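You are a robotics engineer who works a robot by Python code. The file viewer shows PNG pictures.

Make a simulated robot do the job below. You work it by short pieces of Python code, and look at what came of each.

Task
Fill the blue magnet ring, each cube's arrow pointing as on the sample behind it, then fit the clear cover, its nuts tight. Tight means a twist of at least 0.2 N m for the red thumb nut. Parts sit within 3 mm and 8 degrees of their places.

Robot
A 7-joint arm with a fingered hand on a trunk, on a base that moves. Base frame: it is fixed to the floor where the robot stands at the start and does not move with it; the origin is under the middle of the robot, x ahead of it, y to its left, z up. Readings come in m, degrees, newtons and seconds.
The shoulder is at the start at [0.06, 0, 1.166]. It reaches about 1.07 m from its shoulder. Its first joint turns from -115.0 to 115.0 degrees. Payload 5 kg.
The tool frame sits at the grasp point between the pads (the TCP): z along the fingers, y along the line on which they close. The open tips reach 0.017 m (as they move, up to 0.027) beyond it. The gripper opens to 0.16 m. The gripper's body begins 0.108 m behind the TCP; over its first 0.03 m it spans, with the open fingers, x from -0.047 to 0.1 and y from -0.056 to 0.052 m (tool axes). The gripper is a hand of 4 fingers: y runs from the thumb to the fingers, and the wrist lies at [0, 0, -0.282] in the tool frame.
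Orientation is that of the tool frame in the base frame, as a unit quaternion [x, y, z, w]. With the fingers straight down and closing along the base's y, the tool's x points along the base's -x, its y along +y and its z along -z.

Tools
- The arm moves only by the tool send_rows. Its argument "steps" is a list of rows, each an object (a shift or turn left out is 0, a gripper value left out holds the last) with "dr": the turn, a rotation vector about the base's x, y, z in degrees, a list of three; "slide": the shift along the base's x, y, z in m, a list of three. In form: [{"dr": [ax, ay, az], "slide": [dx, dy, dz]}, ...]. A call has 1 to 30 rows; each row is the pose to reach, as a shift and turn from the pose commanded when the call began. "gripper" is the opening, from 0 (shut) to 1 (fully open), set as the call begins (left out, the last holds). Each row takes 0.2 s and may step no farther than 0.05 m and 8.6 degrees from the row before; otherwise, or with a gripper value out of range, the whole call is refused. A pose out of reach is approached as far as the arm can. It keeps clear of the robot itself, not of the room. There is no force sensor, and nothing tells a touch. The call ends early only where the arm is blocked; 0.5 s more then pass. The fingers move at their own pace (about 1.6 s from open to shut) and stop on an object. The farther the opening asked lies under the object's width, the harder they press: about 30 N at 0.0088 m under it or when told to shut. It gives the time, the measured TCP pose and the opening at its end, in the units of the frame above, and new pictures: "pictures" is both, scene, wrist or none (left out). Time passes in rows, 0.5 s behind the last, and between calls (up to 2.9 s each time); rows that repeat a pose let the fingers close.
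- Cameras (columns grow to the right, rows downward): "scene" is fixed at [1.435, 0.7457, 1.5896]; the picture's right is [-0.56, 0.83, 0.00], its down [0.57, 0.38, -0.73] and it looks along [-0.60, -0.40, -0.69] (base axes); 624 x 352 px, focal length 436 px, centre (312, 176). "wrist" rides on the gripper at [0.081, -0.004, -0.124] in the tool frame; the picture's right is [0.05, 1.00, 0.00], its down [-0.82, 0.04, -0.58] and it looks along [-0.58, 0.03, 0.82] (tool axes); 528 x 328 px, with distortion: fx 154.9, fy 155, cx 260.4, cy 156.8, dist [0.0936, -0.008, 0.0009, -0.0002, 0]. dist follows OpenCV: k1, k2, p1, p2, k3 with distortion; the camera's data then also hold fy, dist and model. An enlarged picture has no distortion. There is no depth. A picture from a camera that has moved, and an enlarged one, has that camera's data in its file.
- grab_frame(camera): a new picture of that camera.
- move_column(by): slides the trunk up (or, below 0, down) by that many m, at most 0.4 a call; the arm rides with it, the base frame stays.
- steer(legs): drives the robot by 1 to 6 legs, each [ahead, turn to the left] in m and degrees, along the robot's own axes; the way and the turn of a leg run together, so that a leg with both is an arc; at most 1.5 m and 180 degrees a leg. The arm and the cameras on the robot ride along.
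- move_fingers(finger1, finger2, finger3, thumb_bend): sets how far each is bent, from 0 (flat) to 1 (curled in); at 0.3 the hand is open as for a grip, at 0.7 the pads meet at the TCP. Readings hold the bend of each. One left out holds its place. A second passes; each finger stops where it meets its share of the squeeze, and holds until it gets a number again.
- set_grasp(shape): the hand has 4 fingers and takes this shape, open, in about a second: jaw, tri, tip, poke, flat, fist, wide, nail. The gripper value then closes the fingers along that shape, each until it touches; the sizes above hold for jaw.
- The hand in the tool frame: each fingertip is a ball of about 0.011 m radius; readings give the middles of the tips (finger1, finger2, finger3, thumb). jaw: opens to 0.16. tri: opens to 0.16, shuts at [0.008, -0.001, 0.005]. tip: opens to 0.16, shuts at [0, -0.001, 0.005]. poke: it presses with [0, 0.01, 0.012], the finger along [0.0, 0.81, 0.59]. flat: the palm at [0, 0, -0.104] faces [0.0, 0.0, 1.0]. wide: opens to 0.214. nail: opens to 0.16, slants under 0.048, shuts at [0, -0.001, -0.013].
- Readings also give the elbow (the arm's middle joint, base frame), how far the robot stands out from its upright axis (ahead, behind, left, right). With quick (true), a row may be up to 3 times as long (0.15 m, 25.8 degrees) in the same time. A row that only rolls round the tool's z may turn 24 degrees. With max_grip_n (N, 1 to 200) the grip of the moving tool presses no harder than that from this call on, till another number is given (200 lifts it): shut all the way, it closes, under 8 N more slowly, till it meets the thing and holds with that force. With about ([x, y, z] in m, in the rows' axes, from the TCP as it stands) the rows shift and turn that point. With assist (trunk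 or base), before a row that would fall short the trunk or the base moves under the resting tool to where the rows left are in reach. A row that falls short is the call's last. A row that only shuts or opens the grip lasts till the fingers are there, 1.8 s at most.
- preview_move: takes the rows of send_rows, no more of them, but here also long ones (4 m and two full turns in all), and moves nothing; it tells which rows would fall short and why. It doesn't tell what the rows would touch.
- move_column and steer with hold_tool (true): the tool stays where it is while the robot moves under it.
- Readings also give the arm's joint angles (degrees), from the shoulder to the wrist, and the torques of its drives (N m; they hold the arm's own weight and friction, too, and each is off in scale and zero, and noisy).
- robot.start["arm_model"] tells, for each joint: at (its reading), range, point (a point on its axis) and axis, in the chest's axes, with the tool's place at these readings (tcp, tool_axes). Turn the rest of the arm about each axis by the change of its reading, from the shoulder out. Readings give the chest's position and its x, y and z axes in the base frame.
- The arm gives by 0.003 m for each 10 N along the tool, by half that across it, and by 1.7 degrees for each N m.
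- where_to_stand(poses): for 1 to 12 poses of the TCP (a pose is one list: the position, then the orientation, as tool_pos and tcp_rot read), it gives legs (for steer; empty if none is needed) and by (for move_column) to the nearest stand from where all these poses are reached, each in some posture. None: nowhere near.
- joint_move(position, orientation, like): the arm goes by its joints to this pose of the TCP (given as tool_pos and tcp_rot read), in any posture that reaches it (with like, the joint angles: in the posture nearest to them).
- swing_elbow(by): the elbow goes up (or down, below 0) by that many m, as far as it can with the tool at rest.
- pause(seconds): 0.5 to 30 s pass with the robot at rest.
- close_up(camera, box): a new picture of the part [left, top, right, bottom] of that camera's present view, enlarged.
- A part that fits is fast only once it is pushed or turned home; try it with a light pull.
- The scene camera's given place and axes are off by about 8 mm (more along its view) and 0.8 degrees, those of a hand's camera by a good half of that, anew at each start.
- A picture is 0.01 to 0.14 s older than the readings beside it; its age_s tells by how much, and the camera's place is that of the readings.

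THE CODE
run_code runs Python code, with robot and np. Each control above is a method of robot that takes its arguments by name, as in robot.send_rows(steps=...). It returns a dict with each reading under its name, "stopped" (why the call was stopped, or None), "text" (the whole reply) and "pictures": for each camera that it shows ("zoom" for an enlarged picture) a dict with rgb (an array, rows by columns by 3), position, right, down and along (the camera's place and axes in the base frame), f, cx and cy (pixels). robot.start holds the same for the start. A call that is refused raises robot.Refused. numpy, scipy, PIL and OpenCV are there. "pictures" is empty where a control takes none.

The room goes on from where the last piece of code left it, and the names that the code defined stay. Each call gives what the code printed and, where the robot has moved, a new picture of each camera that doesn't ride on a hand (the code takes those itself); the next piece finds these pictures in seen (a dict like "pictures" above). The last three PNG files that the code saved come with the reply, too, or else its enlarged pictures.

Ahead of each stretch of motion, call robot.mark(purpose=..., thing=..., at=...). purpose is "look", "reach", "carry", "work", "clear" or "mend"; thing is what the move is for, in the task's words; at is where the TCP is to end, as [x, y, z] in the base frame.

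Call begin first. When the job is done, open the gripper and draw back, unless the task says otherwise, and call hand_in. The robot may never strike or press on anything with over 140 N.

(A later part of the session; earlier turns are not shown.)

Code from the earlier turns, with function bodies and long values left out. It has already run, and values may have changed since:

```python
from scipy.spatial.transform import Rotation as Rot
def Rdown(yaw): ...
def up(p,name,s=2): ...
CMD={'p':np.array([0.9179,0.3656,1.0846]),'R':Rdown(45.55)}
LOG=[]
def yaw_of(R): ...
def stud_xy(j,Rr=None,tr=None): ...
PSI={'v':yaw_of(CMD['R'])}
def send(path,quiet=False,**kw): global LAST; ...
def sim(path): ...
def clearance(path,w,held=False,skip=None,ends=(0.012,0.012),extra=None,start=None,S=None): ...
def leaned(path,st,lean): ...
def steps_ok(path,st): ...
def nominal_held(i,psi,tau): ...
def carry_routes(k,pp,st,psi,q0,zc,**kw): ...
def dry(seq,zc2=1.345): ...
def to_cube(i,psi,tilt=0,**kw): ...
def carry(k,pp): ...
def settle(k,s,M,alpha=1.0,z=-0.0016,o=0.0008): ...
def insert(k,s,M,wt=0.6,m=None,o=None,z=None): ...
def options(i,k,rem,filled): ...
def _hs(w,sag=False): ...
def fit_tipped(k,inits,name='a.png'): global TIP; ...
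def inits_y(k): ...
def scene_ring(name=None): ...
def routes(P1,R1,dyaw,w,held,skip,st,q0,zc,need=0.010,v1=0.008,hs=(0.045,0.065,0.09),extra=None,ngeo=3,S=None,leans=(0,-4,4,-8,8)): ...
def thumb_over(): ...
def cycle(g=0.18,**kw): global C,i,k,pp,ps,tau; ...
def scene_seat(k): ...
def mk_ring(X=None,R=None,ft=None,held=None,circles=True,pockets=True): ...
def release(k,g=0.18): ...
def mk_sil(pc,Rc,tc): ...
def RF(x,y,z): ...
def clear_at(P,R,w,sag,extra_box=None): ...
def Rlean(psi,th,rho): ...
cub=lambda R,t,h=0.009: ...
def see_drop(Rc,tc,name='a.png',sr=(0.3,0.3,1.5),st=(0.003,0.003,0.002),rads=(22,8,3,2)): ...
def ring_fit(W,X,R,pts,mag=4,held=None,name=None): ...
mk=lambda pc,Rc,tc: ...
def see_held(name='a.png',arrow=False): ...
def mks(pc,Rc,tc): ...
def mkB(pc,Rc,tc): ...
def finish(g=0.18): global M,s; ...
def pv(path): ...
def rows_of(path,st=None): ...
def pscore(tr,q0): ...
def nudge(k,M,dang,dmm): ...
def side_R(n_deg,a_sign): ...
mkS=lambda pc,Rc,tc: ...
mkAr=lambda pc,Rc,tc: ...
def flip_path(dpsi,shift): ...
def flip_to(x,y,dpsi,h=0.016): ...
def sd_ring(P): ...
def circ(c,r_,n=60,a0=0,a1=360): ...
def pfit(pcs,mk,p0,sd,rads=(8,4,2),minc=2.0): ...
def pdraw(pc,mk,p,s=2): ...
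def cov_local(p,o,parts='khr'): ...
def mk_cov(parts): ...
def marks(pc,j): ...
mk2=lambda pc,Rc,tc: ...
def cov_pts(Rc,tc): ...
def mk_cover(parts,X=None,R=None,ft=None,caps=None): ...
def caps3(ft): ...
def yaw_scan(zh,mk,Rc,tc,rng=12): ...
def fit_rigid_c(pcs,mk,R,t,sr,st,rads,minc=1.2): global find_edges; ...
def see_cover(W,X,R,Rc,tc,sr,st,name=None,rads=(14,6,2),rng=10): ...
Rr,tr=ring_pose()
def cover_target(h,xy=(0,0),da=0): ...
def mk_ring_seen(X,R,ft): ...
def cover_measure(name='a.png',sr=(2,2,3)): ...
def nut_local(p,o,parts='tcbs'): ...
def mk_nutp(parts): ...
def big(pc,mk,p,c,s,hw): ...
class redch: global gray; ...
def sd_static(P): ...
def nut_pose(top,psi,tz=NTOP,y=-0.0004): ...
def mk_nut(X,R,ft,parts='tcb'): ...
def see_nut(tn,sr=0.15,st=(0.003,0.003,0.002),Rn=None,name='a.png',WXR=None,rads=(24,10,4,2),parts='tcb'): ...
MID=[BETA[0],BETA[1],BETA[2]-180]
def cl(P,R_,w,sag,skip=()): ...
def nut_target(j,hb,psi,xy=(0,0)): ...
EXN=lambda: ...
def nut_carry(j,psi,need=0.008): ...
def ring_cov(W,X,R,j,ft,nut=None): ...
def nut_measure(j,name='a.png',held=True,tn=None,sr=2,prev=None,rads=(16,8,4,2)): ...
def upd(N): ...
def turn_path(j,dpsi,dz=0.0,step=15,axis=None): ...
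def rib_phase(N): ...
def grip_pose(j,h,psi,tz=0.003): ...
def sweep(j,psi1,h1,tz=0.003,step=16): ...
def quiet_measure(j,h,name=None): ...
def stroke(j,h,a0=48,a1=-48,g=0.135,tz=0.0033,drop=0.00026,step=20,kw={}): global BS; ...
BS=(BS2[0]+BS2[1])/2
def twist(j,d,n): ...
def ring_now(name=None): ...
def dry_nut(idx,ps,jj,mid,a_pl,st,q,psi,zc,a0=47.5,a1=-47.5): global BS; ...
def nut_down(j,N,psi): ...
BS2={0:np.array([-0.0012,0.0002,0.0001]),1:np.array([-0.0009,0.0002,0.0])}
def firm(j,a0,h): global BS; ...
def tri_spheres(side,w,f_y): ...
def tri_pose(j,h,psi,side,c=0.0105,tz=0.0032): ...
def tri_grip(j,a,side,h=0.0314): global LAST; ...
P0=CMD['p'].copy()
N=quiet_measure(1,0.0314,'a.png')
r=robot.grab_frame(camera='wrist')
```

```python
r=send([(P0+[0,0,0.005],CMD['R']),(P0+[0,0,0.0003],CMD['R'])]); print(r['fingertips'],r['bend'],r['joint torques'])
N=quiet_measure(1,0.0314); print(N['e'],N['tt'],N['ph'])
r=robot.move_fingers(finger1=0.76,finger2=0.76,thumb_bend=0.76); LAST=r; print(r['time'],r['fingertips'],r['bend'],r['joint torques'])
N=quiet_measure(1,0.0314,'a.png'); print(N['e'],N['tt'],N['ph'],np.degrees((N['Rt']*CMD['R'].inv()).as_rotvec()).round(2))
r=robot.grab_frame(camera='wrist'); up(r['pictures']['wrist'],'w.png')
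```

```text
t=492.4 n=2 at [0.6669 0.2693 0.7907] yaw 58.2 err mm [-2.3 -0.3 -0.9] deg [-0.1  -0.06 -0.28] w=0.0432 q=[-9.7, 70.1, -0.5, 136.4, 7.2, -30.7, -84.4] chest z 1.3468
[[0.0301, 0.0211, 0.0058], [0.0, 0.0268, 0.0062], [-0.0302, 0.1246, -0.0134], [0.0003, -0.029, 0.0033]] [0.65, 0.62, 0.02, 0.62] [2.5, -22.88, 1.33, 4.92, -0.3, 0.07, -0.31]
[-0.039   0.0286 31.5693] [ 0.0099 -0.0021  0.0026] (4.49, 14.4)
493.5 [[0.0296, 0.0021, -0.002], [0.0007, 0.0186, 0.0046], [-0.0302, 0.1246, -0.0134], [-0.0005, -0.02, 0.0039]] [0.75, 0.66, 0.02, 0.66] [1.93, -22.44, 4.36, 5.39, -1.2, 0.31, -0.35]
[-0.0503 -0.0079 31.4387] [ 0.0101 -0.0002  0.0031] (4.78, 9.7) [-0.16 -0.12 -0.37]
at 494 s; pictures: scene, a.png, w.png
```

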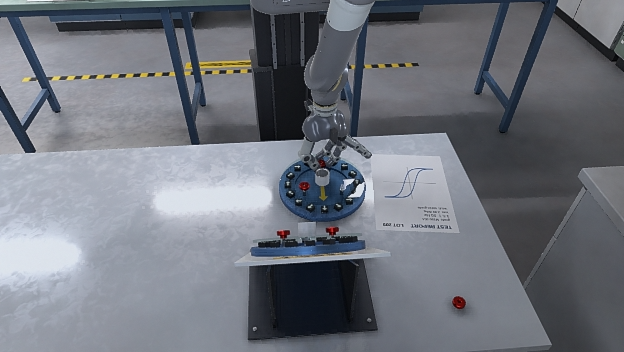

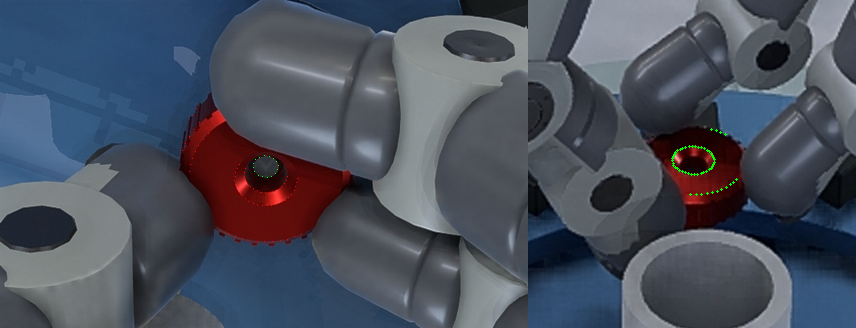

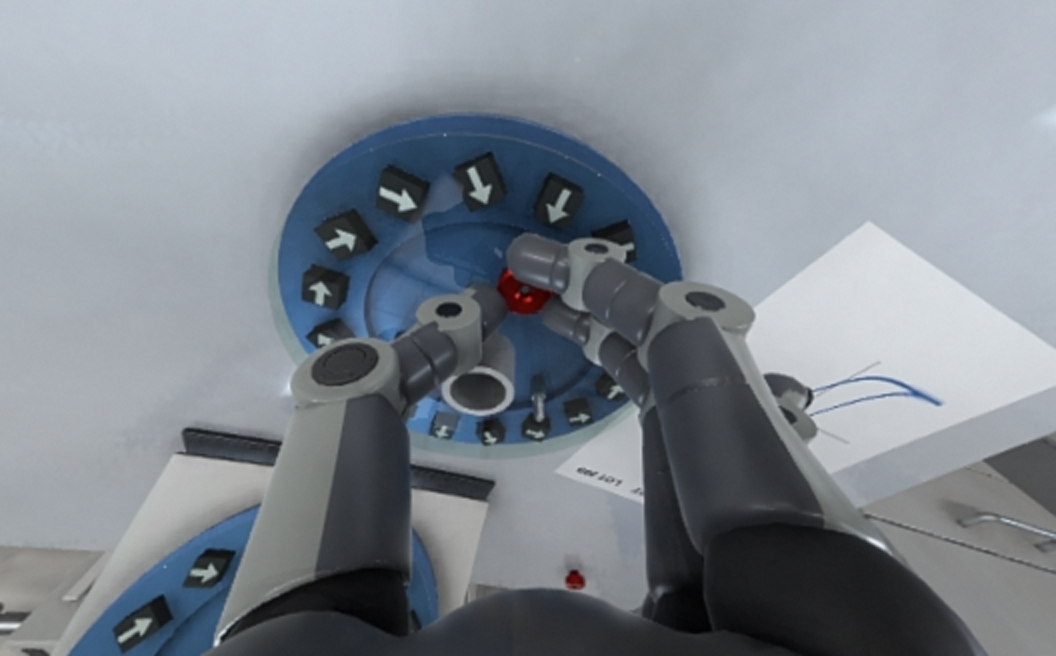

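```python
robot.mark(purpose='work',thing='red thumb nut: tighten it',at=[float(v) for v in CMD['p']])
print(BS,BS2)
N=twist(1,12,3); print(LAST['fingertips'],LAST['bend'])
```

```text
[-0.0011  0.0001 -0.0001] {0: array([-0.0012, -0.0002, -0.0002]), 1: array([-0.001 ,  0.0005,  0.0001])}
t 494.4 tips [0.0007, 0.0186, 0.0046] [-0.0002, -0.0177, 0.0035] spare 0.75 
  torques [1.2, -23.38, 5.2, 6.36, -1.06, 0.33, -0.18] ribs (4.77, 10.4) h [-0.05  0.02 31.44] tool [10.74  0.93  3.62] ang err [ 0.02 -0.3   0.53] [-0.12 -0.3   0.23] ring yaw -0.26
[[0.0303, -0.0002, -0.0023], [0.0007, 0.0186, 0.0046], [-0.0302, 0.1246, -0.0134], [-0.0002, -0.0177, 0.0035]] [0.75, 0.66, 0.02, 0.67]
at 494 s; pictures: scene, a.png
```

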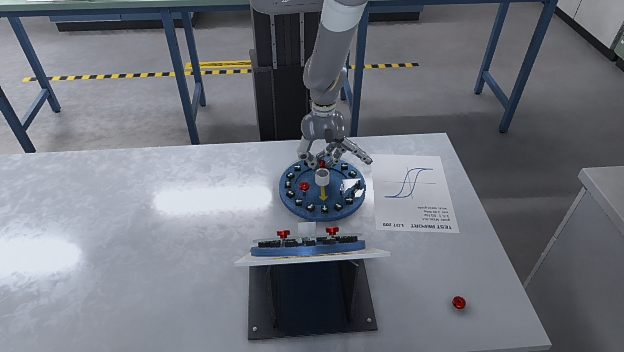

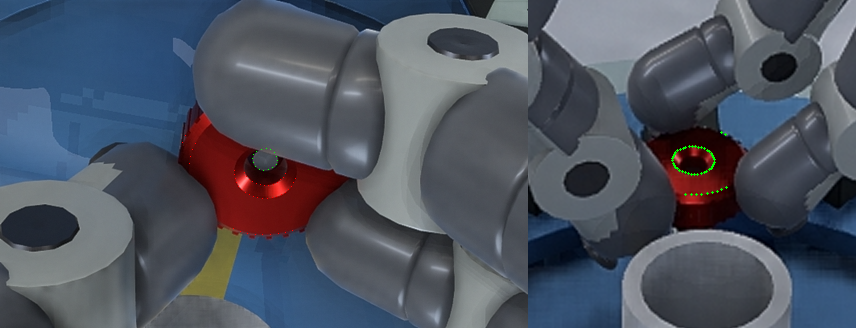

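```python
robot.mark(purpose='mend',thing='red thumb nut: seat it between thumb and two fingers',at=[float(v) for v in CMD['p']])
r=robot.move_fingers(finger1=0.66,finger2=0.645,thumb_bend=0.64); LAST=r; print(r['time'],r['fingertips'],r['bend'],r['joint torques'])
N=quiet_measure(1,0.0314); print(N['e'],N['tt'],N['ph'],np.degrees((N['Rt']*CMD['R'].inv()).as_rotvec()).round(2))
dv=N['tt']-np.array([0.0135,-0.0008,0.0030]); P1=CMD['p']+CMD['R'].apply(dv); print(dv)
assert np.abs(dv).max()<0.005
r=send([((CMD['p']+P1)/2,CMD['R']),(P1,CMD['R'])]); print(r['fingertips'],r['joint torques'])
N=quiet_measure(1,0.0314,'a.png'); print(N['e'],N['tt'],N['ph'],np.degrees((N['Rt']*CMD['R'].inv()).as_rotvec()).round(2))
```

```text
495.7 [[0.0299, 0.0174, 0.0056], [0.0004, 0.0229, 0.0061], [-0.0302, 0.1246, -0.0134], [0.0005, -0.025, 0.0041]] [0.66, 0.64, 0.02, 0.64] [2.13, -22.95, 1.73, 5.3, -0.18, 0.14, -0.27]
[-0.0499  0.0279 31.5632] [ 0.0098 -0.0012  0.0035] (4.62, 16.5) [-0.13 -0.36  0.17]
[-0.0037 -0.0004  0.0005]
t=496.4 n=2 at [0.6715 0.2705 0.7902] yaw 46.2 err mm [-1.3 -1.2  1.5] deg [-0.12 -0.3   0.12] w=0.038 q=[-6.7, 69.8, 1.1, 136.1, 10.9, -30.2, -78.8] chest z 1.3472
[[0.0295, 0.0187, 0.0059], [0.0004, 0.0229, 0.0061], [-0.0302, 0.1246, -0.0134], [0.0005, -0.025, 0.0041]] [1.87, -23.95, 1.43, 4.77, -0.29, 0.1, -0.33]
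[-0.0496  0.03   31.5458] [ 0.0138 -0.0004  0.0033] (4.65, 16.5) [-0.13 -0.33  0.17]
at 496 s; pictures: scene, a.png
```

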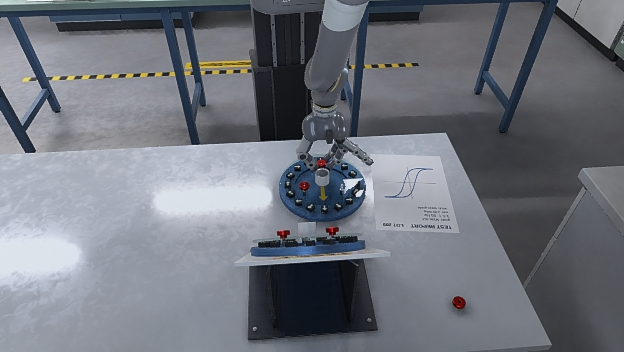

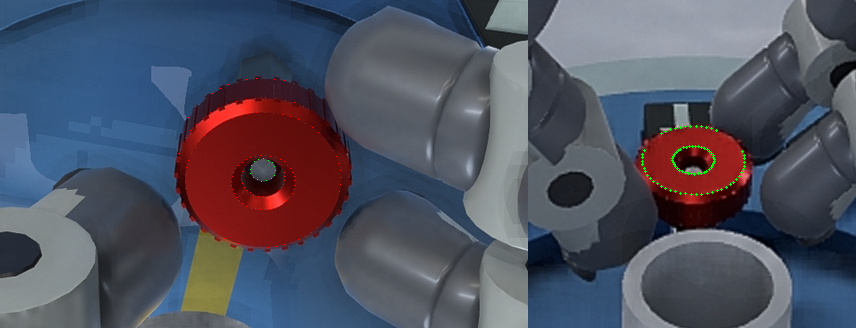

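```python
robot.mark(purpose='work',thing='red thumb nut: tighten it',at=[float(v) for v in CMD['p']])
r=robot.move_fingers(finger1=0.73,finger2=0.74,thumb_bend=0.74); LAST=r; print(r['time'],r['fingertips'],r['bend'],r['joint torques'])
N=quiet_measure(1,0.0314,'b.png'); print(N['e'],N['tt'],N['ph'],np.degrees((N['Rt']*CMD['R'].inv()).as_rotvec()).round(2))
if r['fingertips'][0][1]>0.008:
    N=twist(1,8,2); print(LAST['fingertips'],LAST['bend'])
```

```text
497.3 [[0.0304, 0.0142, 0.0055], [0.0006, 0.0178, 0.0048], [-0.0302, 0.1246, -0.0134], [0.0004, -0.0164, 0.0051]] [0.68, 0.67, 0.02, 0.69] [1.14, -22.86, 4.56, 4.85, -0.73, 0.28, -0.26]
[-0.0227  0.0234 31.3952] [0.0143 0.0007 0.004 ] (4.78, 6.5) [-0.11 -0.37  0.12]
t 498.1 tips [0.0, 0.0163, 0.005] [-0.0006, -0.0163, 0.0045] spare 0.68 
  torques [1.67, -23.34, 4.72, 4.07, -0.68, 0.09, -0.14] ribs (4.6, 8.3) h [-0.08  0.06 31.39] tool [14.69  0.3   3.82] ang err [-0.06 -0.39  0.27] [ 0.   -0.36  0.1 ] ring yaw -0.07
[[0.0304, 0.0142, 0.0055], [0.0, 0.0163, 0.005], [-0.0302, 0.1246, -0.0134], [-0.0006, -0.0163, 0.0045]] [0.68, 0.68, 0.02, 0.69]
at 498 s; pictures: scene, b.png, a.png
```

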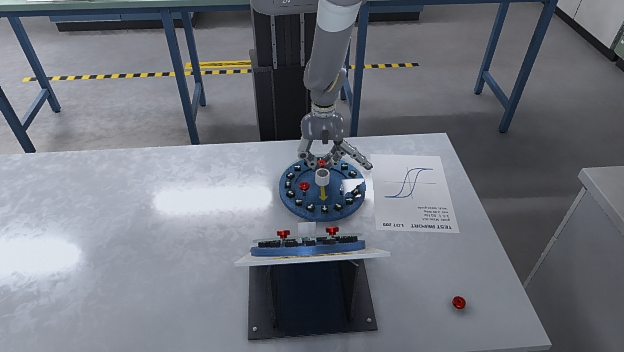

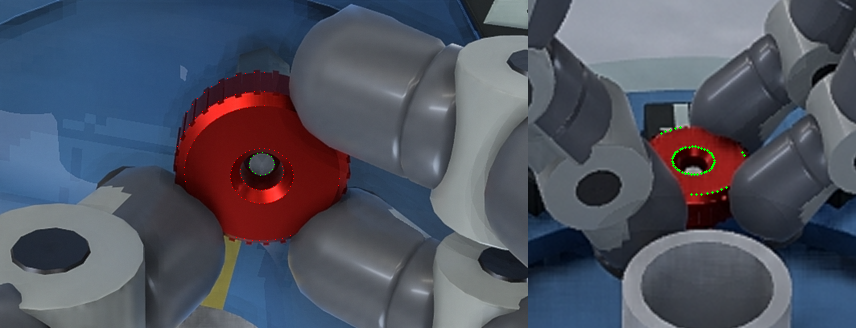

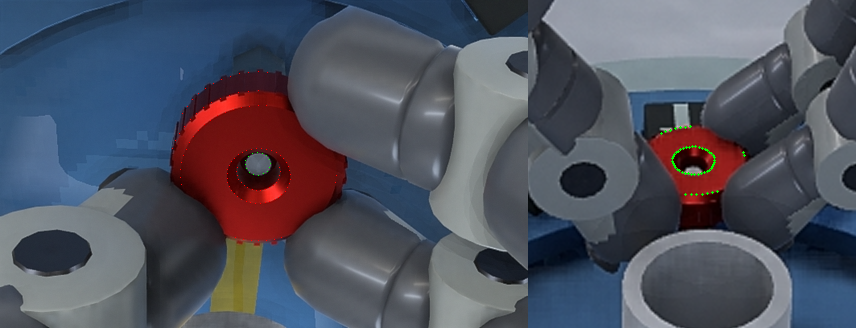

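```python
N=twist(1,9,2); print(LAST['fingertips'],LAST['bend'])
print(LAST['text'])
```

```text
t 498.8 tips [0.0004, 0.0132, 0.0034] [0.0, -0.0154, 0.0034] spare 0.68 
  torques [1.66, -22.03, 4.61, 5.4, -0.38, 0.51, -0.22] ribs (4.28, 6.5) h [-0.06  0.05 31.45] tool [15.91 -0.03  4.  ] ang err [-0.21 -0.51  0.79] [-0.19 -0.64  0.36] ring yaw -0.35
[[0.0304, 0.0142, 0.0055], [0.0004, 0.0132, 0.0034], [-0.0302, 0.1246, -0.0134], [0.0, -0.0154, 0.0034]] [0.68, 0.69, 0.02, 0.69]
time: 498.8
tool_pos: [0.6752, 0.2674, 0.7908]
tcp_rot: [-0.255, 0.967, -0.003, 0.005]
width: 0.0276
shape: fingers
bend: [0.68, 0.69, 0.02, 0.69]
fingertips: [[0.0304, 0.0142, 0.0055], [0.0004, 0.0132, 0.0034], [-0.0302, 0.1246, -0.0134], [0.0, -0.0154, 0.0034]]
joint angles: [-1.7, 69.5, 4.0, 136.4, 17.5, -30.7, -71.8]
joint torques: [1.66, -22.03, 4.61, 5.4, -0.38, 0.51, -0.22]
elbow: [0.7811, 0.3545, 1.4431]
joints allow a turn about the tool's z of: [320.0, -230.0]
trunk travel left (down, up): [-0.955, 0.035]
robot x, y, heading: [0.4877, 0.0307, 45.3]
stands out: [0.509, 0.302, 0.345, 0.345]
chest position: [0.4862, 0.033, 1.347]
chest axes: [[0.7003, 0.7138, -0.0002], [-0.7138, 0.7003, 0.0001], [0.0002, 0.0001, 1.0]]
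at 499 s; pictures: scene, a.png
```

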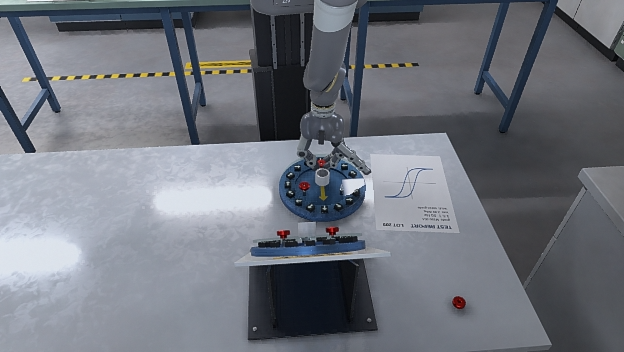

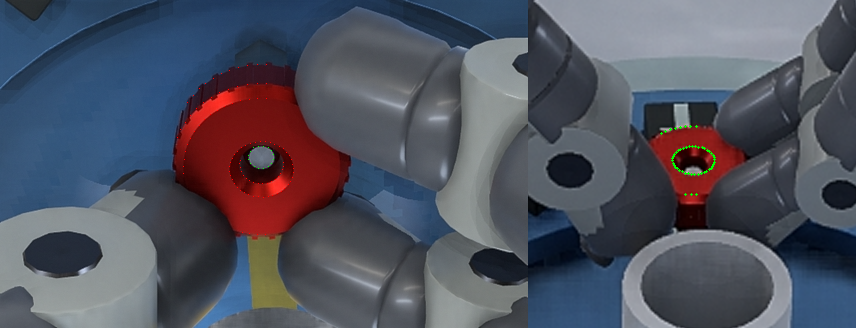

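```python
for p,R_,r in LOG[-75:]:
    if r['width']<0.0275 or True:
        ft=np.array(r['fingertips'])*1000
        print(r['time'],'yaw %.1f z %.1f'%(yaw_of(R_),(p[2]-tr[2])*1000),'w',r['width'],'f2',ft[1],'th',ft[3],'tq',r['joint torques'][2:],'dyaw %.2f'%np.degrees((Rot.from_quat(r['tcp_rot'])*R_.inv()).as_rotvec())[2])
```

```text
[ 0.6 26.8  7. ] th [ -1.  -29.7   3.8] tq [5.18, 2.89, -0.36, 0.37, -0.32] dyaw 0.36
368.6 yaw -70.8 z 35.3 w 0.0218 f2 [ 0.2 21.2  5.5] th [  0.7 -23.6   4. ] tq [9.67, 3.06, -0.52, 0.2, -0.29] dyaw -0.12
370.7 yaw -13.8 z 34.8 w 0.0321 f2 [ 0.  26.6  6.9] th [  0.5 -29.6   3.9] tq [7.83, 3.55, -0.19, 0.1, -0.25] dyaw 0.15
371.6 yaw -13.8 z 34.8 w 0.0225 f2 [ 0.2 20.   5.4] th [  0.3 -24.8   4.5] tq [6.98, 3.31, -0.33, 0.13, -0.23] dyaw -0.19
373.6 yaw -23.8 z 34.8 w 0.0213 f2 [ 0.2 20.   5.4] th [  0.7 -23.9   4.1] tq [8.6, 3.34, -0.18, 0.17, 0.0] dyaw 0.39
374.7 yaw -33.8 z 34.8 w 0.0214 f2 [ 0.2 20.   5.4] th [  0.7 -23.9   4.1] tq [9.47, 3.72, -0.07, 0.4, 0.0] dyaw 0.46
375.9 yaw -48.8 z 34.8 w 0.0217 f2 [ 0.2 20.   5.4] th [  0.7 -23.9   4.1] tq [10.02, 1.76, -0.32, -0.18, -0.01] dyaw 0.76
377.4 yaw -66.8 z 34.8 w 0.0213 f2 [ 0.2 20.   5.4] th [  0.  -22.3   2.8] tq [7.31, 3.19, 0.21, -0.71, -0.2] dyaw 0.49
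379.6 yaw -66.8 z 34.8 w 0.0352 f2 [-0.2 28.4  6.5] th [ -0.1 -29.8   4.2] tq [9.83, 3.95, -0.31, 0.11, -0.27] dyaw 0.23
384.6 yaw -48.0 z 3.7 w 0.0352 f2 [-0.2 28.4  6.5] th [ -0.1 -29.8   4.2] tq [-4.7, -4.27, -0.05, 0.03, -0.35] dyaw -0.01
385.9 yaw -48.0 z 3.7 w 0.0224 f2 [ 0.3 21.4  5.8] th [  0.5 -24.2   2.9] tq [-4.74, -4.72, -0.21, 0.05, -0.34] dyaw -0.01
390.5 yaw 82.2 z 50.0 w 0.0217 f2 [ 0.3 21.4  5.8] th [  0.5 -24.2   2.9] tq [0.01, 5.29, -0.19, 0.25, -0.24] dyaw -0.21
391.9 yaw 82.2 z 37.4 w 0.0217 f2 [ 0.3 21.4  5.8] th [ -0.2 -22.6   4.1] tq [0.3, 5.37, -0.23, 0.08, -0.22] dyaw -0.21
393.3 yaw 5.2 z 37.2 w 0.0222 f2 [ 0.3 21.4  5.8] th [ -0.2 -22.6   4.1] tq [3.45, 5.28, -0.38, 0.1, -0.2] dyaw -0.37
395.6 yaw 84.2 z 38.6 w 0.032 f2 [ 0.2 27.5  7.6] th [ -0.4 -29.    4.3] tq [0.73, 5.57, -0.23, 0.19, -0.26] dyaw -0.02
397.5 yaw 4.2 z 38.5 w 0.0226 f2 [-0.2 21.4  5.5] th [ -0.1 -23.7   3.7] tq [3.33, 3.84, -0.49, -0.37, -0.32] dyaw -0.75
399.8 yaw 84.2 z 38.2 w 0.0326 f2 [-0.3 26.6  6. ] th [ -0.4 -28.7   4.1] tq [-0.29, 5.79, -0.29, 0.17, -0.25] dyaw 0.39
401.8 yaw 4.2 z 38.3 w 0.0227 f2 [-0.6 20.6  5.8] th [ -0.4 -23.4   4. ] tq [4.39, 5.7, -0.18, 0.0, -0.25] dyaw -0.51
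403.9 yaw 84.2 z 38.0 w 0.0325 f2 [-0.1 27.1  6. ] th [ -0.6 -29.    4.3] tq [-0.05, 5.2, -0.31, 0.17, -0.28] dyaw 0.23
405.9 yaw 4.2 z 38.1 w 0.0228 f2 [ 0.2 21.4  6.2] th [  0.  -23.7   4.2] tq [4.11, 5.65, -0.46, 0.25, -0.28] dyaw -0.40
408.0 yaw 84.2 z 37.8 w 0.0337 f2 [ 0.4 26.9  6.2] th [ -0.2 -28.5   4.2] tq [0.24, 4.75, -0.26, 0.16, -0.24] dyaw -0.02
409.9 yaw 4.2 z 37.9 w 0.0236 f2 [ 0.  19.8  5.5] th [ -0.4 -23.8   4.1] tq [7.03, 4.59, -1.23, -0.07, -0.25] dyaw -0.86
412.0 yaw 84.2 z 37.6 w 0.0329 f2 [ 0.8 27.4  5.7] th [  0.7 -30.1   4.2] tq [0.11, 5.39, -0.22, 0.21, -0.22] dyaw 0.47
413.9 yaw 4.2 z 37.9 w 0.0231 f2 [-0.4 19.7  5.3] th [ -0.7 -23.7   4.1] tq [5.86, 4.6, -1.08, -0.37, -0.29] dyaw -0.28
416.2 yaw 84.2 z 37.5 w 0.0324 f2 [ 0.6 27.2  5.8] th [  0.4 -28.6   3.6] tq [0.12, 5.59, -0.25, 0.11, -0.25] dyaw 0.14
418.1 yaw 4.2 z 37.8 w 0.0224 f2 [ 0.5 20.9  5.8] th [ -0.5 -23.4   4. ] tq [3.83, 3.63, -0.46, -0.37, -0.19] dyaw -1.09
420.3 yaw 84.2 z 37.2 w 0.033 f2 [ 0.2 26.8  6.4] th [ -0.8 -29.1   4.1] tq [-0.07, 5.59, -0.41, 0.14, -0.33] dyaw -0.18
422.2 yaw 4.2 z 37.5 w 0.0233 f2 [-0.3 20.8  5.8] th [ -0.1 -22.8   4.1] tq [5.03, 5.33, -0.57, -0.13, -0.36] dyaw -0.63
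424.5 yaw 84.2 z 36.9 w 0.0327 f2 [-0.3 27.6  6.5] th [ -0.7 -28.7   4.6] tq [0.7, 5.56, -0.28, 0.08, -0.24] dyaw 0.23
426.5 yaw 4.2 z 37.3 w 0.0226 f2 [ 0.  20.9  5.6] th [  0.4 -22.5   3.8] tq [4.29, 5.59, -0.1, -0.04, -0.33] dyaw -0.51
428.6 yaw 84.2 z 36.8 w 0.0336 f2 [ 0.1 27.   6.1] th [ -0.3 -28.8   4. ] tq [0.92, 5.25, -0.2, 0.13, -0.2] dyaw 0.23
430.5 yaw 4.2 z 37.2 w 0.0239 f2 [ 0.  19.9  4.6] th [ -0.6 -24.5   3.5] tq [4.52, 3.64, -0.59, -0.64, -0.31] dyaw -0.97
432.7 yaw 83.2 z 36.5 w 0.0341 f2 [ 0.  27.3  7.2] th [ -0.1 -29.8   4.1] tq [0.29, 5.4, -0.29, 0.12, -0.26] dyaw 0.17
434.7 yaw 4.2 z 37.0 w 0.0221 f2 [ 0.4 21.   6.8] th [  0.3 -25.    4.4] tq [3.17, 6.08, -0.23, 0.07, -0.3] dyaw -0.05
436.8 yaw 83.2 z 36.4 w 0.0327 f2 [ 0.  26.3  7.7] th [ -0.7 -28.1   4.3] tq [0.08, 5.14, -0.26, 0.11, -0.28] dyaw 0.33
438.7 yaw 4.2 z 36.7 w 0.0229 f2 [ 0.6 20.5  6.6] th [  0.1 -23.8   3.8] tq [4.49, 5.96, -0.49, 0.19, -0.21] dyaw -0.17
441.2 yaw 83.2 z 36.3 w 0.0323 f2 [ 0.2 27.   7. ] th [  0.2 -29.2   4.6] tq [0.46, 5.45, -0.19, 0.21, -0.25] dyaw 0.17
443.2 yaw 4.2 z 36.5 w 0.0218 f2 [-0.2 20.8  6.2] th [  0.3 -24.2   3.7] tq [2.96, 5.68, -0.08, 0.19, -0.3] dyaw -0.28
445.5 yaw 83.2 z 36.2 w 0.0325 f2 [-0.5 28.6  7.3] th [ -0.3 -29.7   3.4] tq [-0.13, 5.45, -0.26, 0.23, -0.27] dyaw 0.33
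447.5 yaw 4.2 z 36.2 w 0.022 f2 [ 0.3 20.5  6.5] th [  0.6 -23.1   4. ] tq [4.68, 5.81, -0.36, 0.17, -0.28] dyaw -0.28
449.8 yaw 83.2 z 35.9 w 0.0318 f2 [-0.1 27.8  7.4] th [  0.3 -30.    3.8] tq [0.4, 5.43, -0.26, 0.23, -0.27] dyaw 0.17
452.3 yaw 4.2 z 35.9 w 0.0228 f2 [ 0.  21.2  6.3] th [  0.4 -23.9   4.1] tq [2.4, 6.57, 0.08, 0.07, -0.28] dyaw 0.06
454.5 yaw 83.2 z 36.0 w 0.032 f2 [ 0.7 27.   6.4] th [ -0.1 -28.7   3.6] tq [0.97, 5.55, -0.14, 0.24, -0.24] dyaw 0.01
456.4 yaw 4.2 z 35.8 w 0.0226 f2 [-0.2 21.1  5.9] th [  0.3 -23.    4.5] tq [2.46, 6.14, 0.02, 0.5, -0.29] dyaw -0.40
458.8 yaw 83.2 z 35.6 w 0.0337 f2 [-0.3 27.9  7.2] th [  0.3 -29.1   4.1] tq [0.33, 5.92, -0.21, 0.2, -0.28] dyaw 0.17
460.9 yaw 4.2 z 35.5 w 0.0238 f2 [-0.4 21.   5.5] th [  0.1 -22.9   3.3] tq [3.17, 6.31, -0.01, 0.06, -0.27] dyaw -0.51
463.6 yaw 83.2 z 35.3 w 0.0331 f2 [ 0.4 27.   5.9] th [  0.  -29.7   3.8] tq [0.59, 5.36, -0.17, 0.1, -0.29] dyaw -0.31
465.6 yaw 4.2 z 35.2 w 0.0227 f2 [ 0.1 20.8  6.2] th [ -0.2 -23.1   4.4] tq [2.94, 5.38, -0.03, 0.01, -0.31] dyaw -0.51
467.7 yaw 83.2 z 35.0 w 0.0346 f2 [ 0.7 26.7  6. ] th [  0.1 -28.3   4.1] tq [0.68, 5.22, -0.22, 0.27, -0.28] dyaw 0.49
469.8 yaw 4.2 z 34.8 w 0.0238 f2 [-0.3 20.2  5.2] th [  0.1 -23.9   3.1] tq [4.3, 5.14, -0.47, -0.05, -0.28] dyaw -0.05
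472.2 yaw 74.2 z 34.5 w 0.0343 f2 [ 0.5 27.7  6.1] th [  0.2 -29.2   4.3] tq [0.82, 5.82, -0.23, 0.12, -0.26] dyaw 0.13
473.3 yaw 74.2 z 34.5 w 0.0237 f2 [ 0.6 19.9  4.9] th [  0.3 -23.2   3.2] tq [0.51, 5.44, -0.51, 0.22, -0.28] dyaw -0.03
475.0 yaw 60.2 z 34.5 w 0.0239 f2 [ 0.6 19.9  4.9] th [  0.3 -23.2   3.2] tq [0.59, 5.51, -0.45, 0.15, -0.24] dyaw -0.02
476.2 yaw 40.2 z 34.5 w 0.0239 f2 [ 0.6 19.9  4.9] th [  0.3 -23.2   3.2] tq [2.96, 4.72, -0.21, -0.11, -0.22] dyaw 0.06
477.8 yaw 23.2 z 34.5 w 0.0236 f2 [ 0.6 19.9  4.9] th [  0.3 -23.2   3.2] tq [3.86, 5.55, -0.32, 0.15, -0.19] dyaw 0.13
478.9 yaw 5.2 z 34.5 w 0.0235 f2 [ 0.6 19.9  4.9] th [  0.3 -23.2   3.2] tq [6.67, 5.05, -0.59, 0.11, -0.14] dyaw 0.43
481.0 yaw 76.2 z 34.4 w 0.0329 f2 [ 0.4 27.5  7.6] th [  0.3 -30.1   4.1] tq [0.82, 5.57, -0.41, 0.04, -0.28] dyaw 0.58
482.3 yaw 76.2 z 34.4 w 0.0225 f2 [-0.1 20.3  5. ] th [  0.  -23.3   4.4] tq [1.53, 6.36, -0.69, 0.5, -0.35] dyaw -0.15
484.4 yaw 44.2 z 34.4 w 0.0224 f2 [-0.1 20.3  5. ] th [  0.  -23.3   4.4] tq [2.71, 5.75, -0.13, 0.36, -0.04] dyaw 0.59
485.7 yaw 24.2 z 34.4 w 0.0218 f2 [ 0. 19.  5.] th [  0.  -23.3   4.4] tq [7.11, 8.37, -0.72, 1.28, -0.11] dyaw 0.30
487.8 yaw 58.2 z 34.7 w 0.0334 f2 [ 0.  26.8  6.2] th [  0.3 -29.    3.3] tq [1.55, 4.92, -0.24, 0.05, -0.27] dyaw 0.07
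489.8 yaw 58.2 z 44.7 w 0.0655 f2 [ 0.  26.8  6.2] th [  0.3 -29.    3.3] tq [1.0, 5.02, -0.14, 0.11, -0.24] dyaw -0.28
492.4 yaw 58.2 z 35.0 w 0.0432 f2 [ 0.  26.8  6.2] th [  0.3 -29.    3.3] tq [1.33, 4.92, -0.3, 0.07, -0.31] dyaw -0.28
494.4 yaw 46.2 z 35.0 w 0.0212 f2 [ 0.7 18.6  4.6] th [ -0.2 -17.7   3.5] tq [5.2, 6.36, -1.06, 0.33, -0.18] dyaw 0.23
496.4 yaw 46.2 z 34.5 w 0.038 f2 [ 0.4 22.9  6.1] th [  0.5 -25.    4.1] tq [1.43, 4.77, -0.29, 0.1, -0.33] dyaw 0.12
498.1 yaw 38.2 z 34.5 w 0.028 f2 [ 0.  16.3  5. ] th [ -0.6 -16.3   4.5] tq [4.72, 4.07, -0.68, 0.09, -0.14] dyaw 0.10
498.8 yaw 29.2 z 34.5 w 0.0276 f2 [ 0.4 13.2  3.4] th [  0.  -15.4   3.4] tq [4.61, 5.4, -0.38, 0.51, -0.22] dyaw 0.36
at 499 s; pictures: none, as the robot has not moved
```

```python
BS=(BS2[0]*0.75+BS2[1]*0.25)
Pg,Rg=grip_pose(1,0.0314,MID[1]+36,0.0028)
robot.mark(purpose='mend',thing='red thumb nut: back to the centred pinch',at=[float(v) for v in Pg])
r=robot.move_fingers(finger1=0.66,finger2=0.635,thumb_bend=0.63); LAST=r; print(r['time'],r['fingertips'],r['bend'],r['joint torques'])
P=CMD['p'].copy(); r=send([(P+[0,0,0.006],CMD['R']),(P+[0,0,0.0125],CMD['R'])])
path=sweep(1,MID[1]+36,0.0314+0.0125,0.0028,step=6.2); print(len(path))
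for P_,R_ in path[::2]: print(cl(P_,R_,0.034,False))
r=send(path,gripper=0.21,max_grip_n=200); PSI['v']=MID[1]+36; print(r['fingertips'],r['bend'],r['shape'])
N=quiet_measure(1,0.0314,'a.png'); print(N['e'],N['tt'],N['ph'],N['err'])
```

```text
500.0 [[0.0298, 0.0186, 0.0053], [-0.0007, 0.025, 0.0063], [-0.0302, 0.1246, -0.0134], [0.0, -0.0268, 0.0035]] [0.66, 0.63, 0.02, 0.63] [2.55, -23.72, 2.71, 4.77, -0.26, 0.22, -0.31]
t=500.8 n=2 at [0.6742 0.2673 0.8027] yaw 29.2 err mm [-0.9 -1.5  0.8] deg [-0.08 -0.61 -0.11] w=0.0396 q=[-1.7, 67.7, 4.2, 138.0, 17.6, -30.4, -71.4] chest z 1.347
7
{}
{}
{}
{}
t=502.6 n=7 at [0.6613 0.2604 0.8026] yaw 72.2 err mm [ 0.1  0.6 -0.1] deg [ 0.04 -0.25  0.25] w=0.0335 q=[-13.3, 68.7, -3.2, 139.0, 2.3, -32.4, -91.1] chest z 1.3462
[[0.0299, 0.1228, -0.0131], [-0.0001, 0.0271, 0.0061], [-0.0302, 0.1246, -0.0134], [-0.0001, -0.0294, 0.0043]] [0.02, 0.62, 0.02, 0.61] tip
[-0.0744  0.0331 31.5743] [ 0.0014 -0.0006  0.0151] (4.59, 13.8) [-0.0007  0.0013 -0.0001]
at 503 s; pictures: scene, a.png
```

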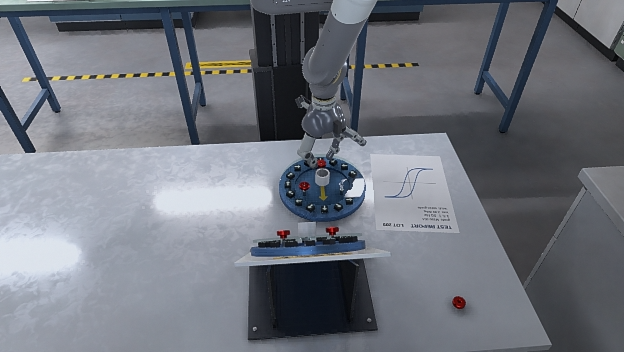

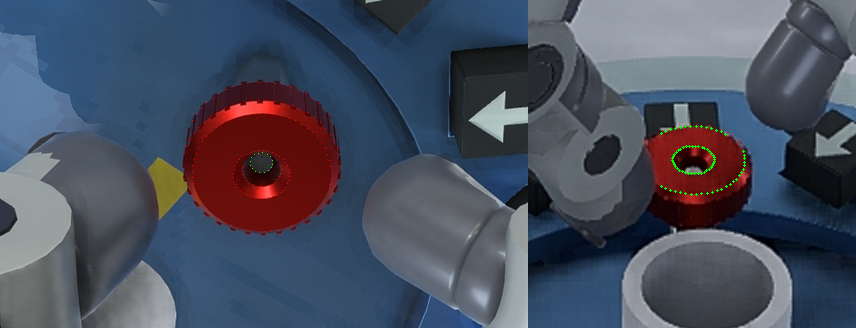

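```python
dv=N['tt']-np.array([0.0003,-0.0013,0.0028]); P1=CMD['p']+CMD['R'].apply(dv); P=CMD['p'].copy()
robot.mark(purpose='work',thing='red thumb nut: tighten it',at=[float(v) for v in P1])
r=send([(P+(P1-P)*t,CMD['R']) for t in (0.45,0.85,1)]); print(r['fingertips'],r['joint torques'])
Na=quiet_measure(1,0.0314,'a.png'); print(Na['e'],Na['tt'],Na['ph'],Na['err'],np.degrees((Na['Rt']*CMD['R'].inv()).as_rotvec()).round(2))
if abs(Na['tt'][0])<0.0009 and abs(Na['tt'][1]+0.0013)<0.0012:
    r=send([(CMD['p'],CMD['R'])],gripper=0.0,max_grip_n=200); print(r['fingertips'],r['joint torques'])
    Nb=quiet_measure(1,0.0314,'a.png'); print(Nb['e'],Nb['tt'],Nb['ph'],Nb['err'],np.degrees((Nb['Rt']*CMD['R'].inv()).as_rotvec()).round(2))
```

```text
t=503.4 n=3 at [0.6603 0.2596 0.7903] yaw 72.2 err mm [-0.2 -0.2  1.5] deg [ 0.04 -0.25  0.09] w=0.0335 q=[-13.4, 70.7, -3.1, 137.9, 2.8, -33.4, -90.6] chest z 1.3462
[[0.0299, 0.1228, -0.0131], [-0.0001, 0.0271, 0.0061], [-0.0302, 0.1246, -0.0134], [-0.0001, -0.0294, 0.0043]] [2.52, -22.64, 0.89, 5.09, -0.23, 0.04, -0.24]
[-0.0155  0.0274 31.6135] [-0.0006 -0.0015  0.0041] (4.58, 15.2) [-0.001   0.0005  0.0012] [ 0.04 -0.16  0.07]
t=504.9 n=1 at [0.6603 0.2596 0.7903] yaw 72.2 err mm [ 0.2 -0.2  1.1] deg [ 0.04 -0.25  0.09] w=0.0216 q=[-13.4, 70.8, -3.1, 137.8, 2.7, -33.4, -90.7] chest z 1.3462
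[[0.03, 0.1093, -0.0019], [-0.001, 0.0186, 0.0065], [-0.0299, 0.1089, -0.0036], [0.0001, -0.0227, 0.003]] [2.29, -23.42, 1.74, 5.96, -0.6, 0.18, -0.35]
[-0.0429  0.0343 31.4343] [-0.0005 -0.0012  0.0039] (4.6, 12.5) [-0.0007  0.0005  0.0008] [ 0.08 -0.14  0.12]
at 505 s; pictures: scene, a.png
```

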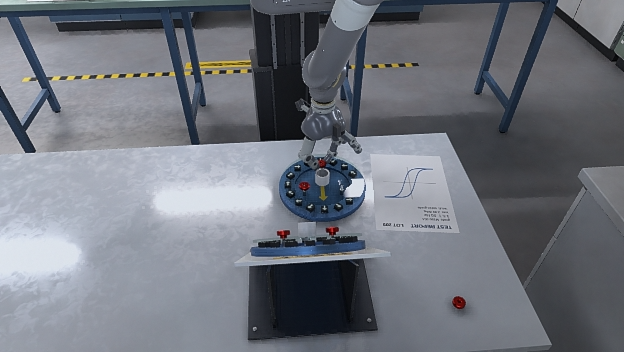

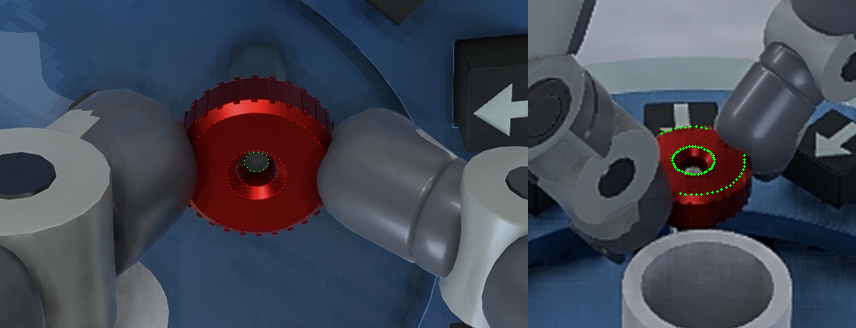

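```python
def twist(j,d,n,dz=0.0):
    path=turn_path(j,-d,dz,step=d/n+1e-6,axis=stud_xy(j)-BS); r=send(path,quiet=True); PSI['v']-=d
    N=quiet_measure(j,0.0315,'a.png')
    print('t',r['time'],'tips',r['fingertips'][1],r['fingertips'][3],'spare',r['bend'][0],'\n  torques',r['joint torques'],'ribs',N['ph'],'h',N['e'].round(2),'tool',(N['tt']*1000).round(2),'ang err',np.degrees((N['Rt']*CMD['R'].inv()).as_rotvec()).round(2),np.degrees((Rot.from_quat(r['tcp_rot'])*CMD['R'].inv()).as_rotvec()).round(2),'ring yaw',np.degrees(Rot.from_matrix(N['ring'][0]@Rr.T).as_rotvec())[2].round(2),'err',(N['err']*1000).round(2))
    return N
BS=np.array([-0.0009,0.0004,0.0])
N=twist(1,10,2,-0.0011)
```

```text
t 505.8 tips [-0.001, 0.0186, 0.0065] [0.0001, -0.0227, 0.003] spare 0.23 
  torques [2.48, -22.14, 3.66, 5.51, -0.56, 0.05, -0.04] ribs (3.47, 13.2) h [-0.06  0.03 31.45] tool [-1.46 -1.1   3.06] ang err [-0.01 -0.16  0.45] [-0.04 -0.16  0.33] ring yaw -0.02 err [-1.08 -0.46  1.1 ]
at 506 s; pictures: scene, a.png
```

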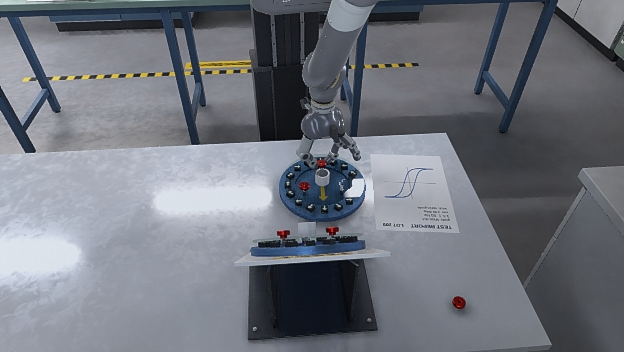

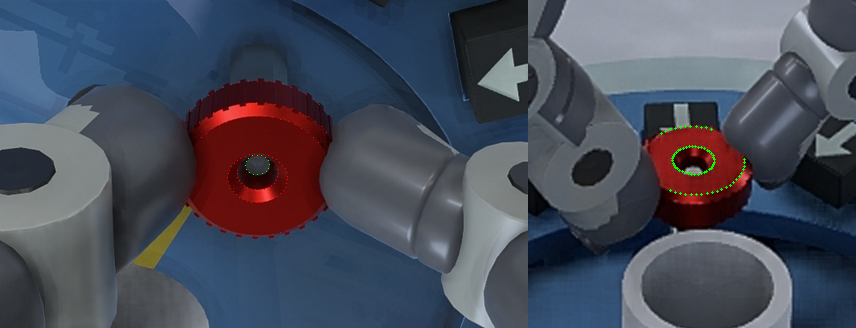

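```python
BS=np.array([-0.0010,0.0002,0.0])
N=twist(1,10,2,0)
```

```text
t 506.6 tips [-0.0001, 0.0187, 0.0056] [0.0001, -0.0227, 0.003] spare 0.24 
  torques [2.67, -26.51, 2.74, 0.92, -0.21, -1.15, -0.08] ribs (4.14, 17.9) h [-0.02  0.02 31.41] tool [-4.75 -1.5   2.62] ang err [-0.13 -0.05  0.3 ] [-0.26  0.    0.18] ring yaw 0.02 err [-3.48 -2.8   0.62]
at 507 s; pictures: scene, a.png
```

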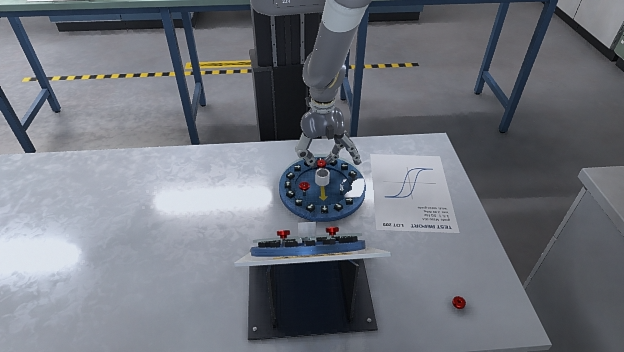

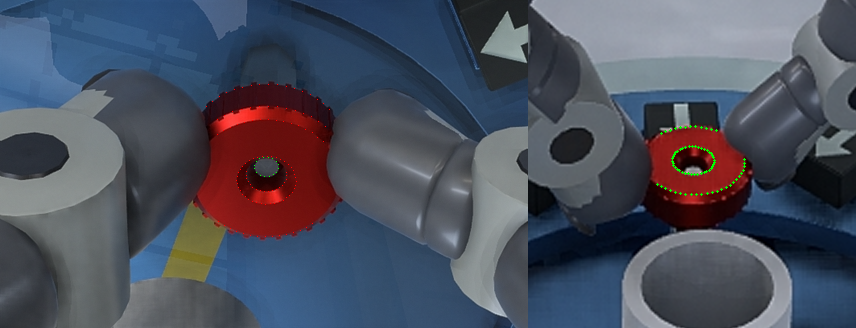

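```python
def edge_pose(j,h,psi,tz,tilt=-2.0):
    R_=Rdown(psi)*Rot.from_euler('x',tilt,degrees=True); return stud_xy(j)+[0,0,h]-R_.apply([0,-0.0011,tz])-BS,R_
def to_pose(j,P1,R1,psi1,step):
    dpsi=psi1-PSI['v']; n=max(2,int(np.ceil(abs(dpsi)/step))); c=stud_xy(j)-BS; out=[]
    D1=Rot.from_euler('z',-dpsi,degrees=True); Pb=c+D1.apply(P1-c); Rb=D1*R1; rv=(Rb*CMD['R'].inv()).as_rotvec()
    for t in np.arange(1,n+1)/n:
        D=Rot.from_euler('z',dpsi*t,degrees=True); out.append((c+D.apply(CMD['p']+(Pb-CMD['p'])*t-c),D*Rot.from_rotvec(rv*t)*CMD['R']))
    return out
BS=np.array([-0.0009,0.0005,0.0])
P1,R1=edge_pose(1,0.0314,MID[1]+38,0.0125)
robot.mark(purpose='work',thing='red thumb nut: tighten it, pressing on its edge',at=[float(v) for v in P1])
r=send([(CMD['p'],CMD['R'])]+to_pose(1,P1,R1,MID[1]+38,7.5),gripper=0.21); PSI['v']=MID[1]+38
Na=quiet_measure(1,0.0314,'a.png'); print(Na['e'],Na['tt'],Na['ph'],Na['err'],r['joint torques'],r['fingertips'])
```

```text
t=508.7 n=4 at [0.6612 0.2598 0.7997] yaw 74.2 err mm [-1.7 -0.6  0.7] deg [ 0.25 -0.32 -0.13] w=0.0326 q=[-10.7, 68.6, -2.9, 139.0, -1.5, -32.0, -92.3] chest z 1.3434
[-0.0517  0.0299 31.6065] [-0.0007 -0.0019  0.0128] (4.38, 12.8) [-0.002   0.0001  0.0005] [2.25, -22.52, 1.29, 5.25, -0.26, 0.09, -0.3] [[0.0295, 0.1235, -0.0136], [0.0003, 0.0252, 0.0056], [-0.0297, 0.1225, -0.0132], [0.0004, -0.0297, 0.0049]]
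at 509 s; pictures: scene, a.png
```

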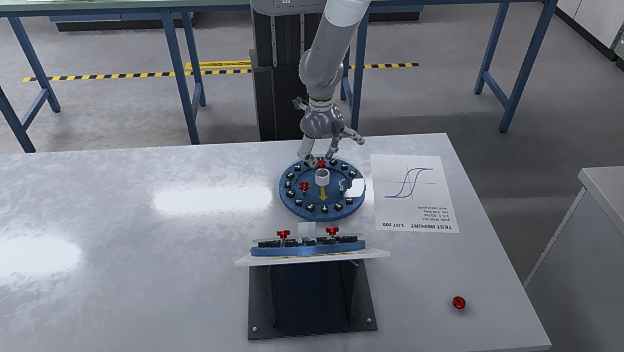

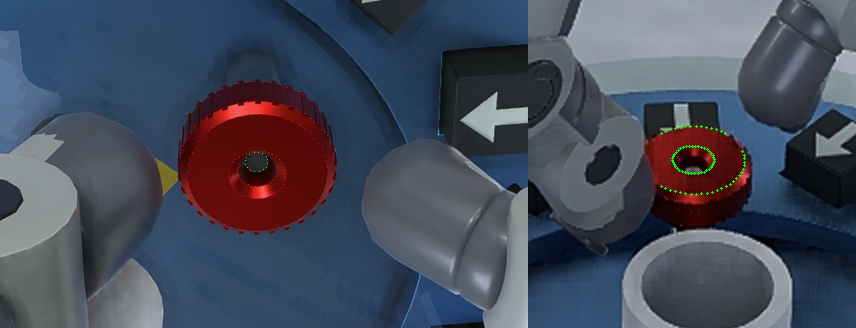

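```python
dv=Na['tt']-np.array([0.0004,-0.0013,0.0128]); Pc=CMD['p']+CMD['R'].apply([dv[0],dv[1],0]); R_=CMD['R']
path=[(Pc,R_),(Pc,R_)]+[(Pc-[0,0,d],R_) for d in (0.003,0.006,0.0085)]
r=send(path,gripper=0.105,max_grip_n=200); print(r['fingertips'],r['joint torques'])
Nb=quiet_measure(1,0.0314,'a.png'); print(Nb['e'],Nb['tt'],Nb['ph'],Nb['err'],np.degrees((Nb['Rt']*CMD['R'].inv()).as_rotvec()).round(2))
```

```text
t=510.2 n=5 at [0.6621 0.2607 0.7912] yaw 74.2 err mm [-0.1  0.   4.9] deg [ 0.25 -0.32 -0.29] w=0.0219 q=[-10.5, 69.2, -3.0, 138.2, -1.7, -31.7, -92.2] chest z 1.3436
[[0.0296, 0.1155, -0.0088], [0.0006, 0.0188, 0.0044], [-0.0295, 0.116, -0.0066], [-0.0001, -0.0211, 0.0029]] [2.12, -20.15, 1.08, 2.93, -0.32, 0.08, -0.25]
[-0.0287  0.0303 31.4096] [ 0.0008 -0.0003  0.0091] (4.37, 13.3) [-0.0009  0.0002  0.0051] [ 0.28 -0.25 -0.1 ]
at 510 s; pictures: scene, a.png
```

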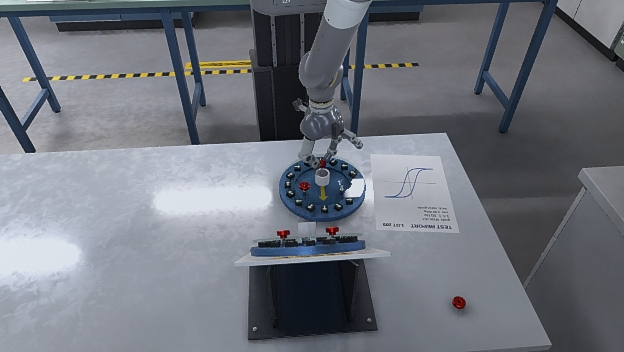

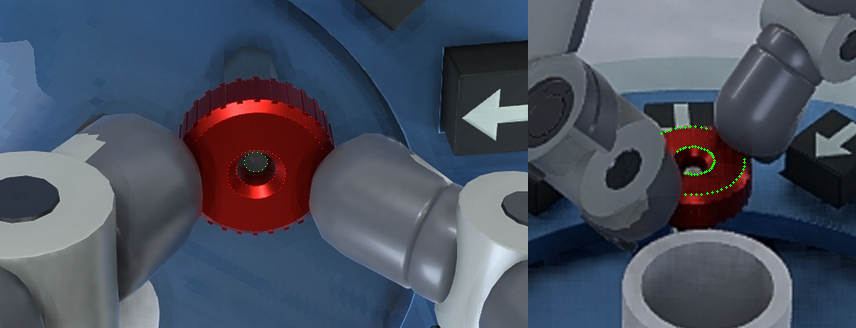

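```python
BS=np.array([-0.0009,0.0002,0.0])
N=twist(1,10,2,-0.002)
```

```text
t 511.1 tips [0.0001, 0.0204, 0.0046] [-0.0005, -0.022, 0.0038] spare 0.11 
  torques [2.57, -19.21, 1.48, 3.27, -0.24, 0.21, -0.19] ribs (4.19, 12.5) h [-0.05  0.03 31.46] tool [ 0.27 -0.44  7.86] ang err [ 0.23 -0.34  0.35] [ 0.19 -0.46  0.24] ring yaw 0.04 err [-1.39 -0.16  5.91]
at 511 s; pictures: scene, a.png
```

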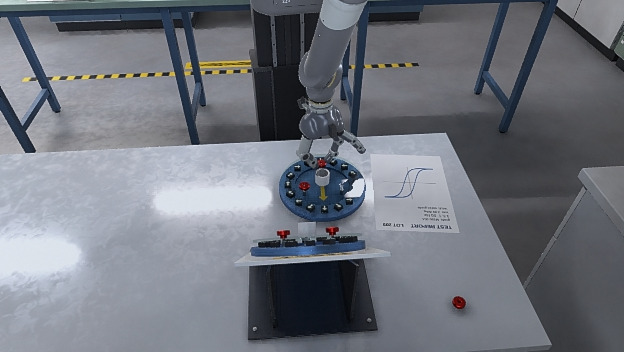

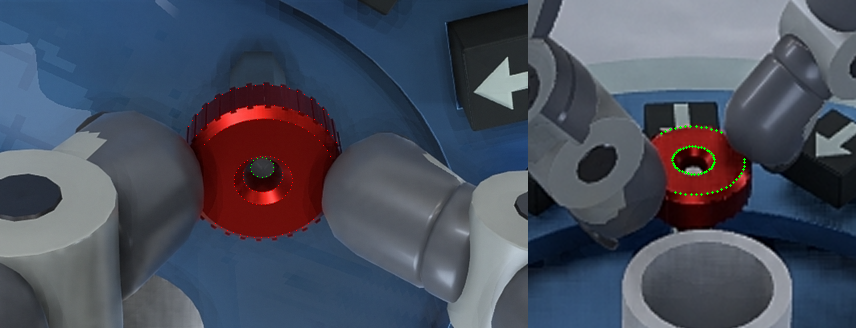

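```python
r=send([(CMD['p']-[0,0,0.002],CMD['R'])],gripper=0.0,max_grip_n=200); print(r['fingertips'],r['joint torques'])
Nb=quiet_measure(1,0.0314); print(Nb['e'],Nb['tt'],Nb['ph'],Nb['err'],np.degrees((Nb['Rt']*CMD['R'].inv()).as_rotvec()).round(2))
BS=np.array([-0.0011,0.0,0.0])
N=twist(1,10,2,-0.002)
```

```text
t=511.8 n=1 at [0.6622 0.2606 0.7872] yaw 64.2 err mm [0.1 0.4 7. ] deg [ 0.19 -0.47  0.33] w=0.023 q=[-8.0, 69.7, -1.3, 138.2, 1.9, -32.5, -87.4] chest z 1.3434
[[0.03, 0.1162, -0.0081], [0.0001, 0.0221, 0.0055], [-0.0304, 0.1163, -0.0079], [-0.0005, -0.0229, 0.0035]] [2.06, -18.45, 2.2, 3.2, -0.24, 0.28, -0.13]
[-0.0377  0.0219 31.4307] [ 0.0002 -0.0003  0.0066] (4.19, 13.9) [-0.0013 -0.0003  0.0066] [ 0.24 -0.32  0.4 ]
t 512.7 tips [0.0006, 0.022, 0.0055] [0.0005, -0.022, 0.0036] spare 0.14 
  torques [1.33, -19.27, 3.55, 4.66, -0.56, 0.64, -0.23] ribs (4.19, 16.0) h [-0.05  0.05 31.44] tool [1.99 0.6  2.57] ang err [-0.21 -0.6   0.35] [-0.2  -0.75  0.33] ring yaw -0.15 err [0.3  0.84 4.59]
at 513 s; pictures: scene, a.png
```

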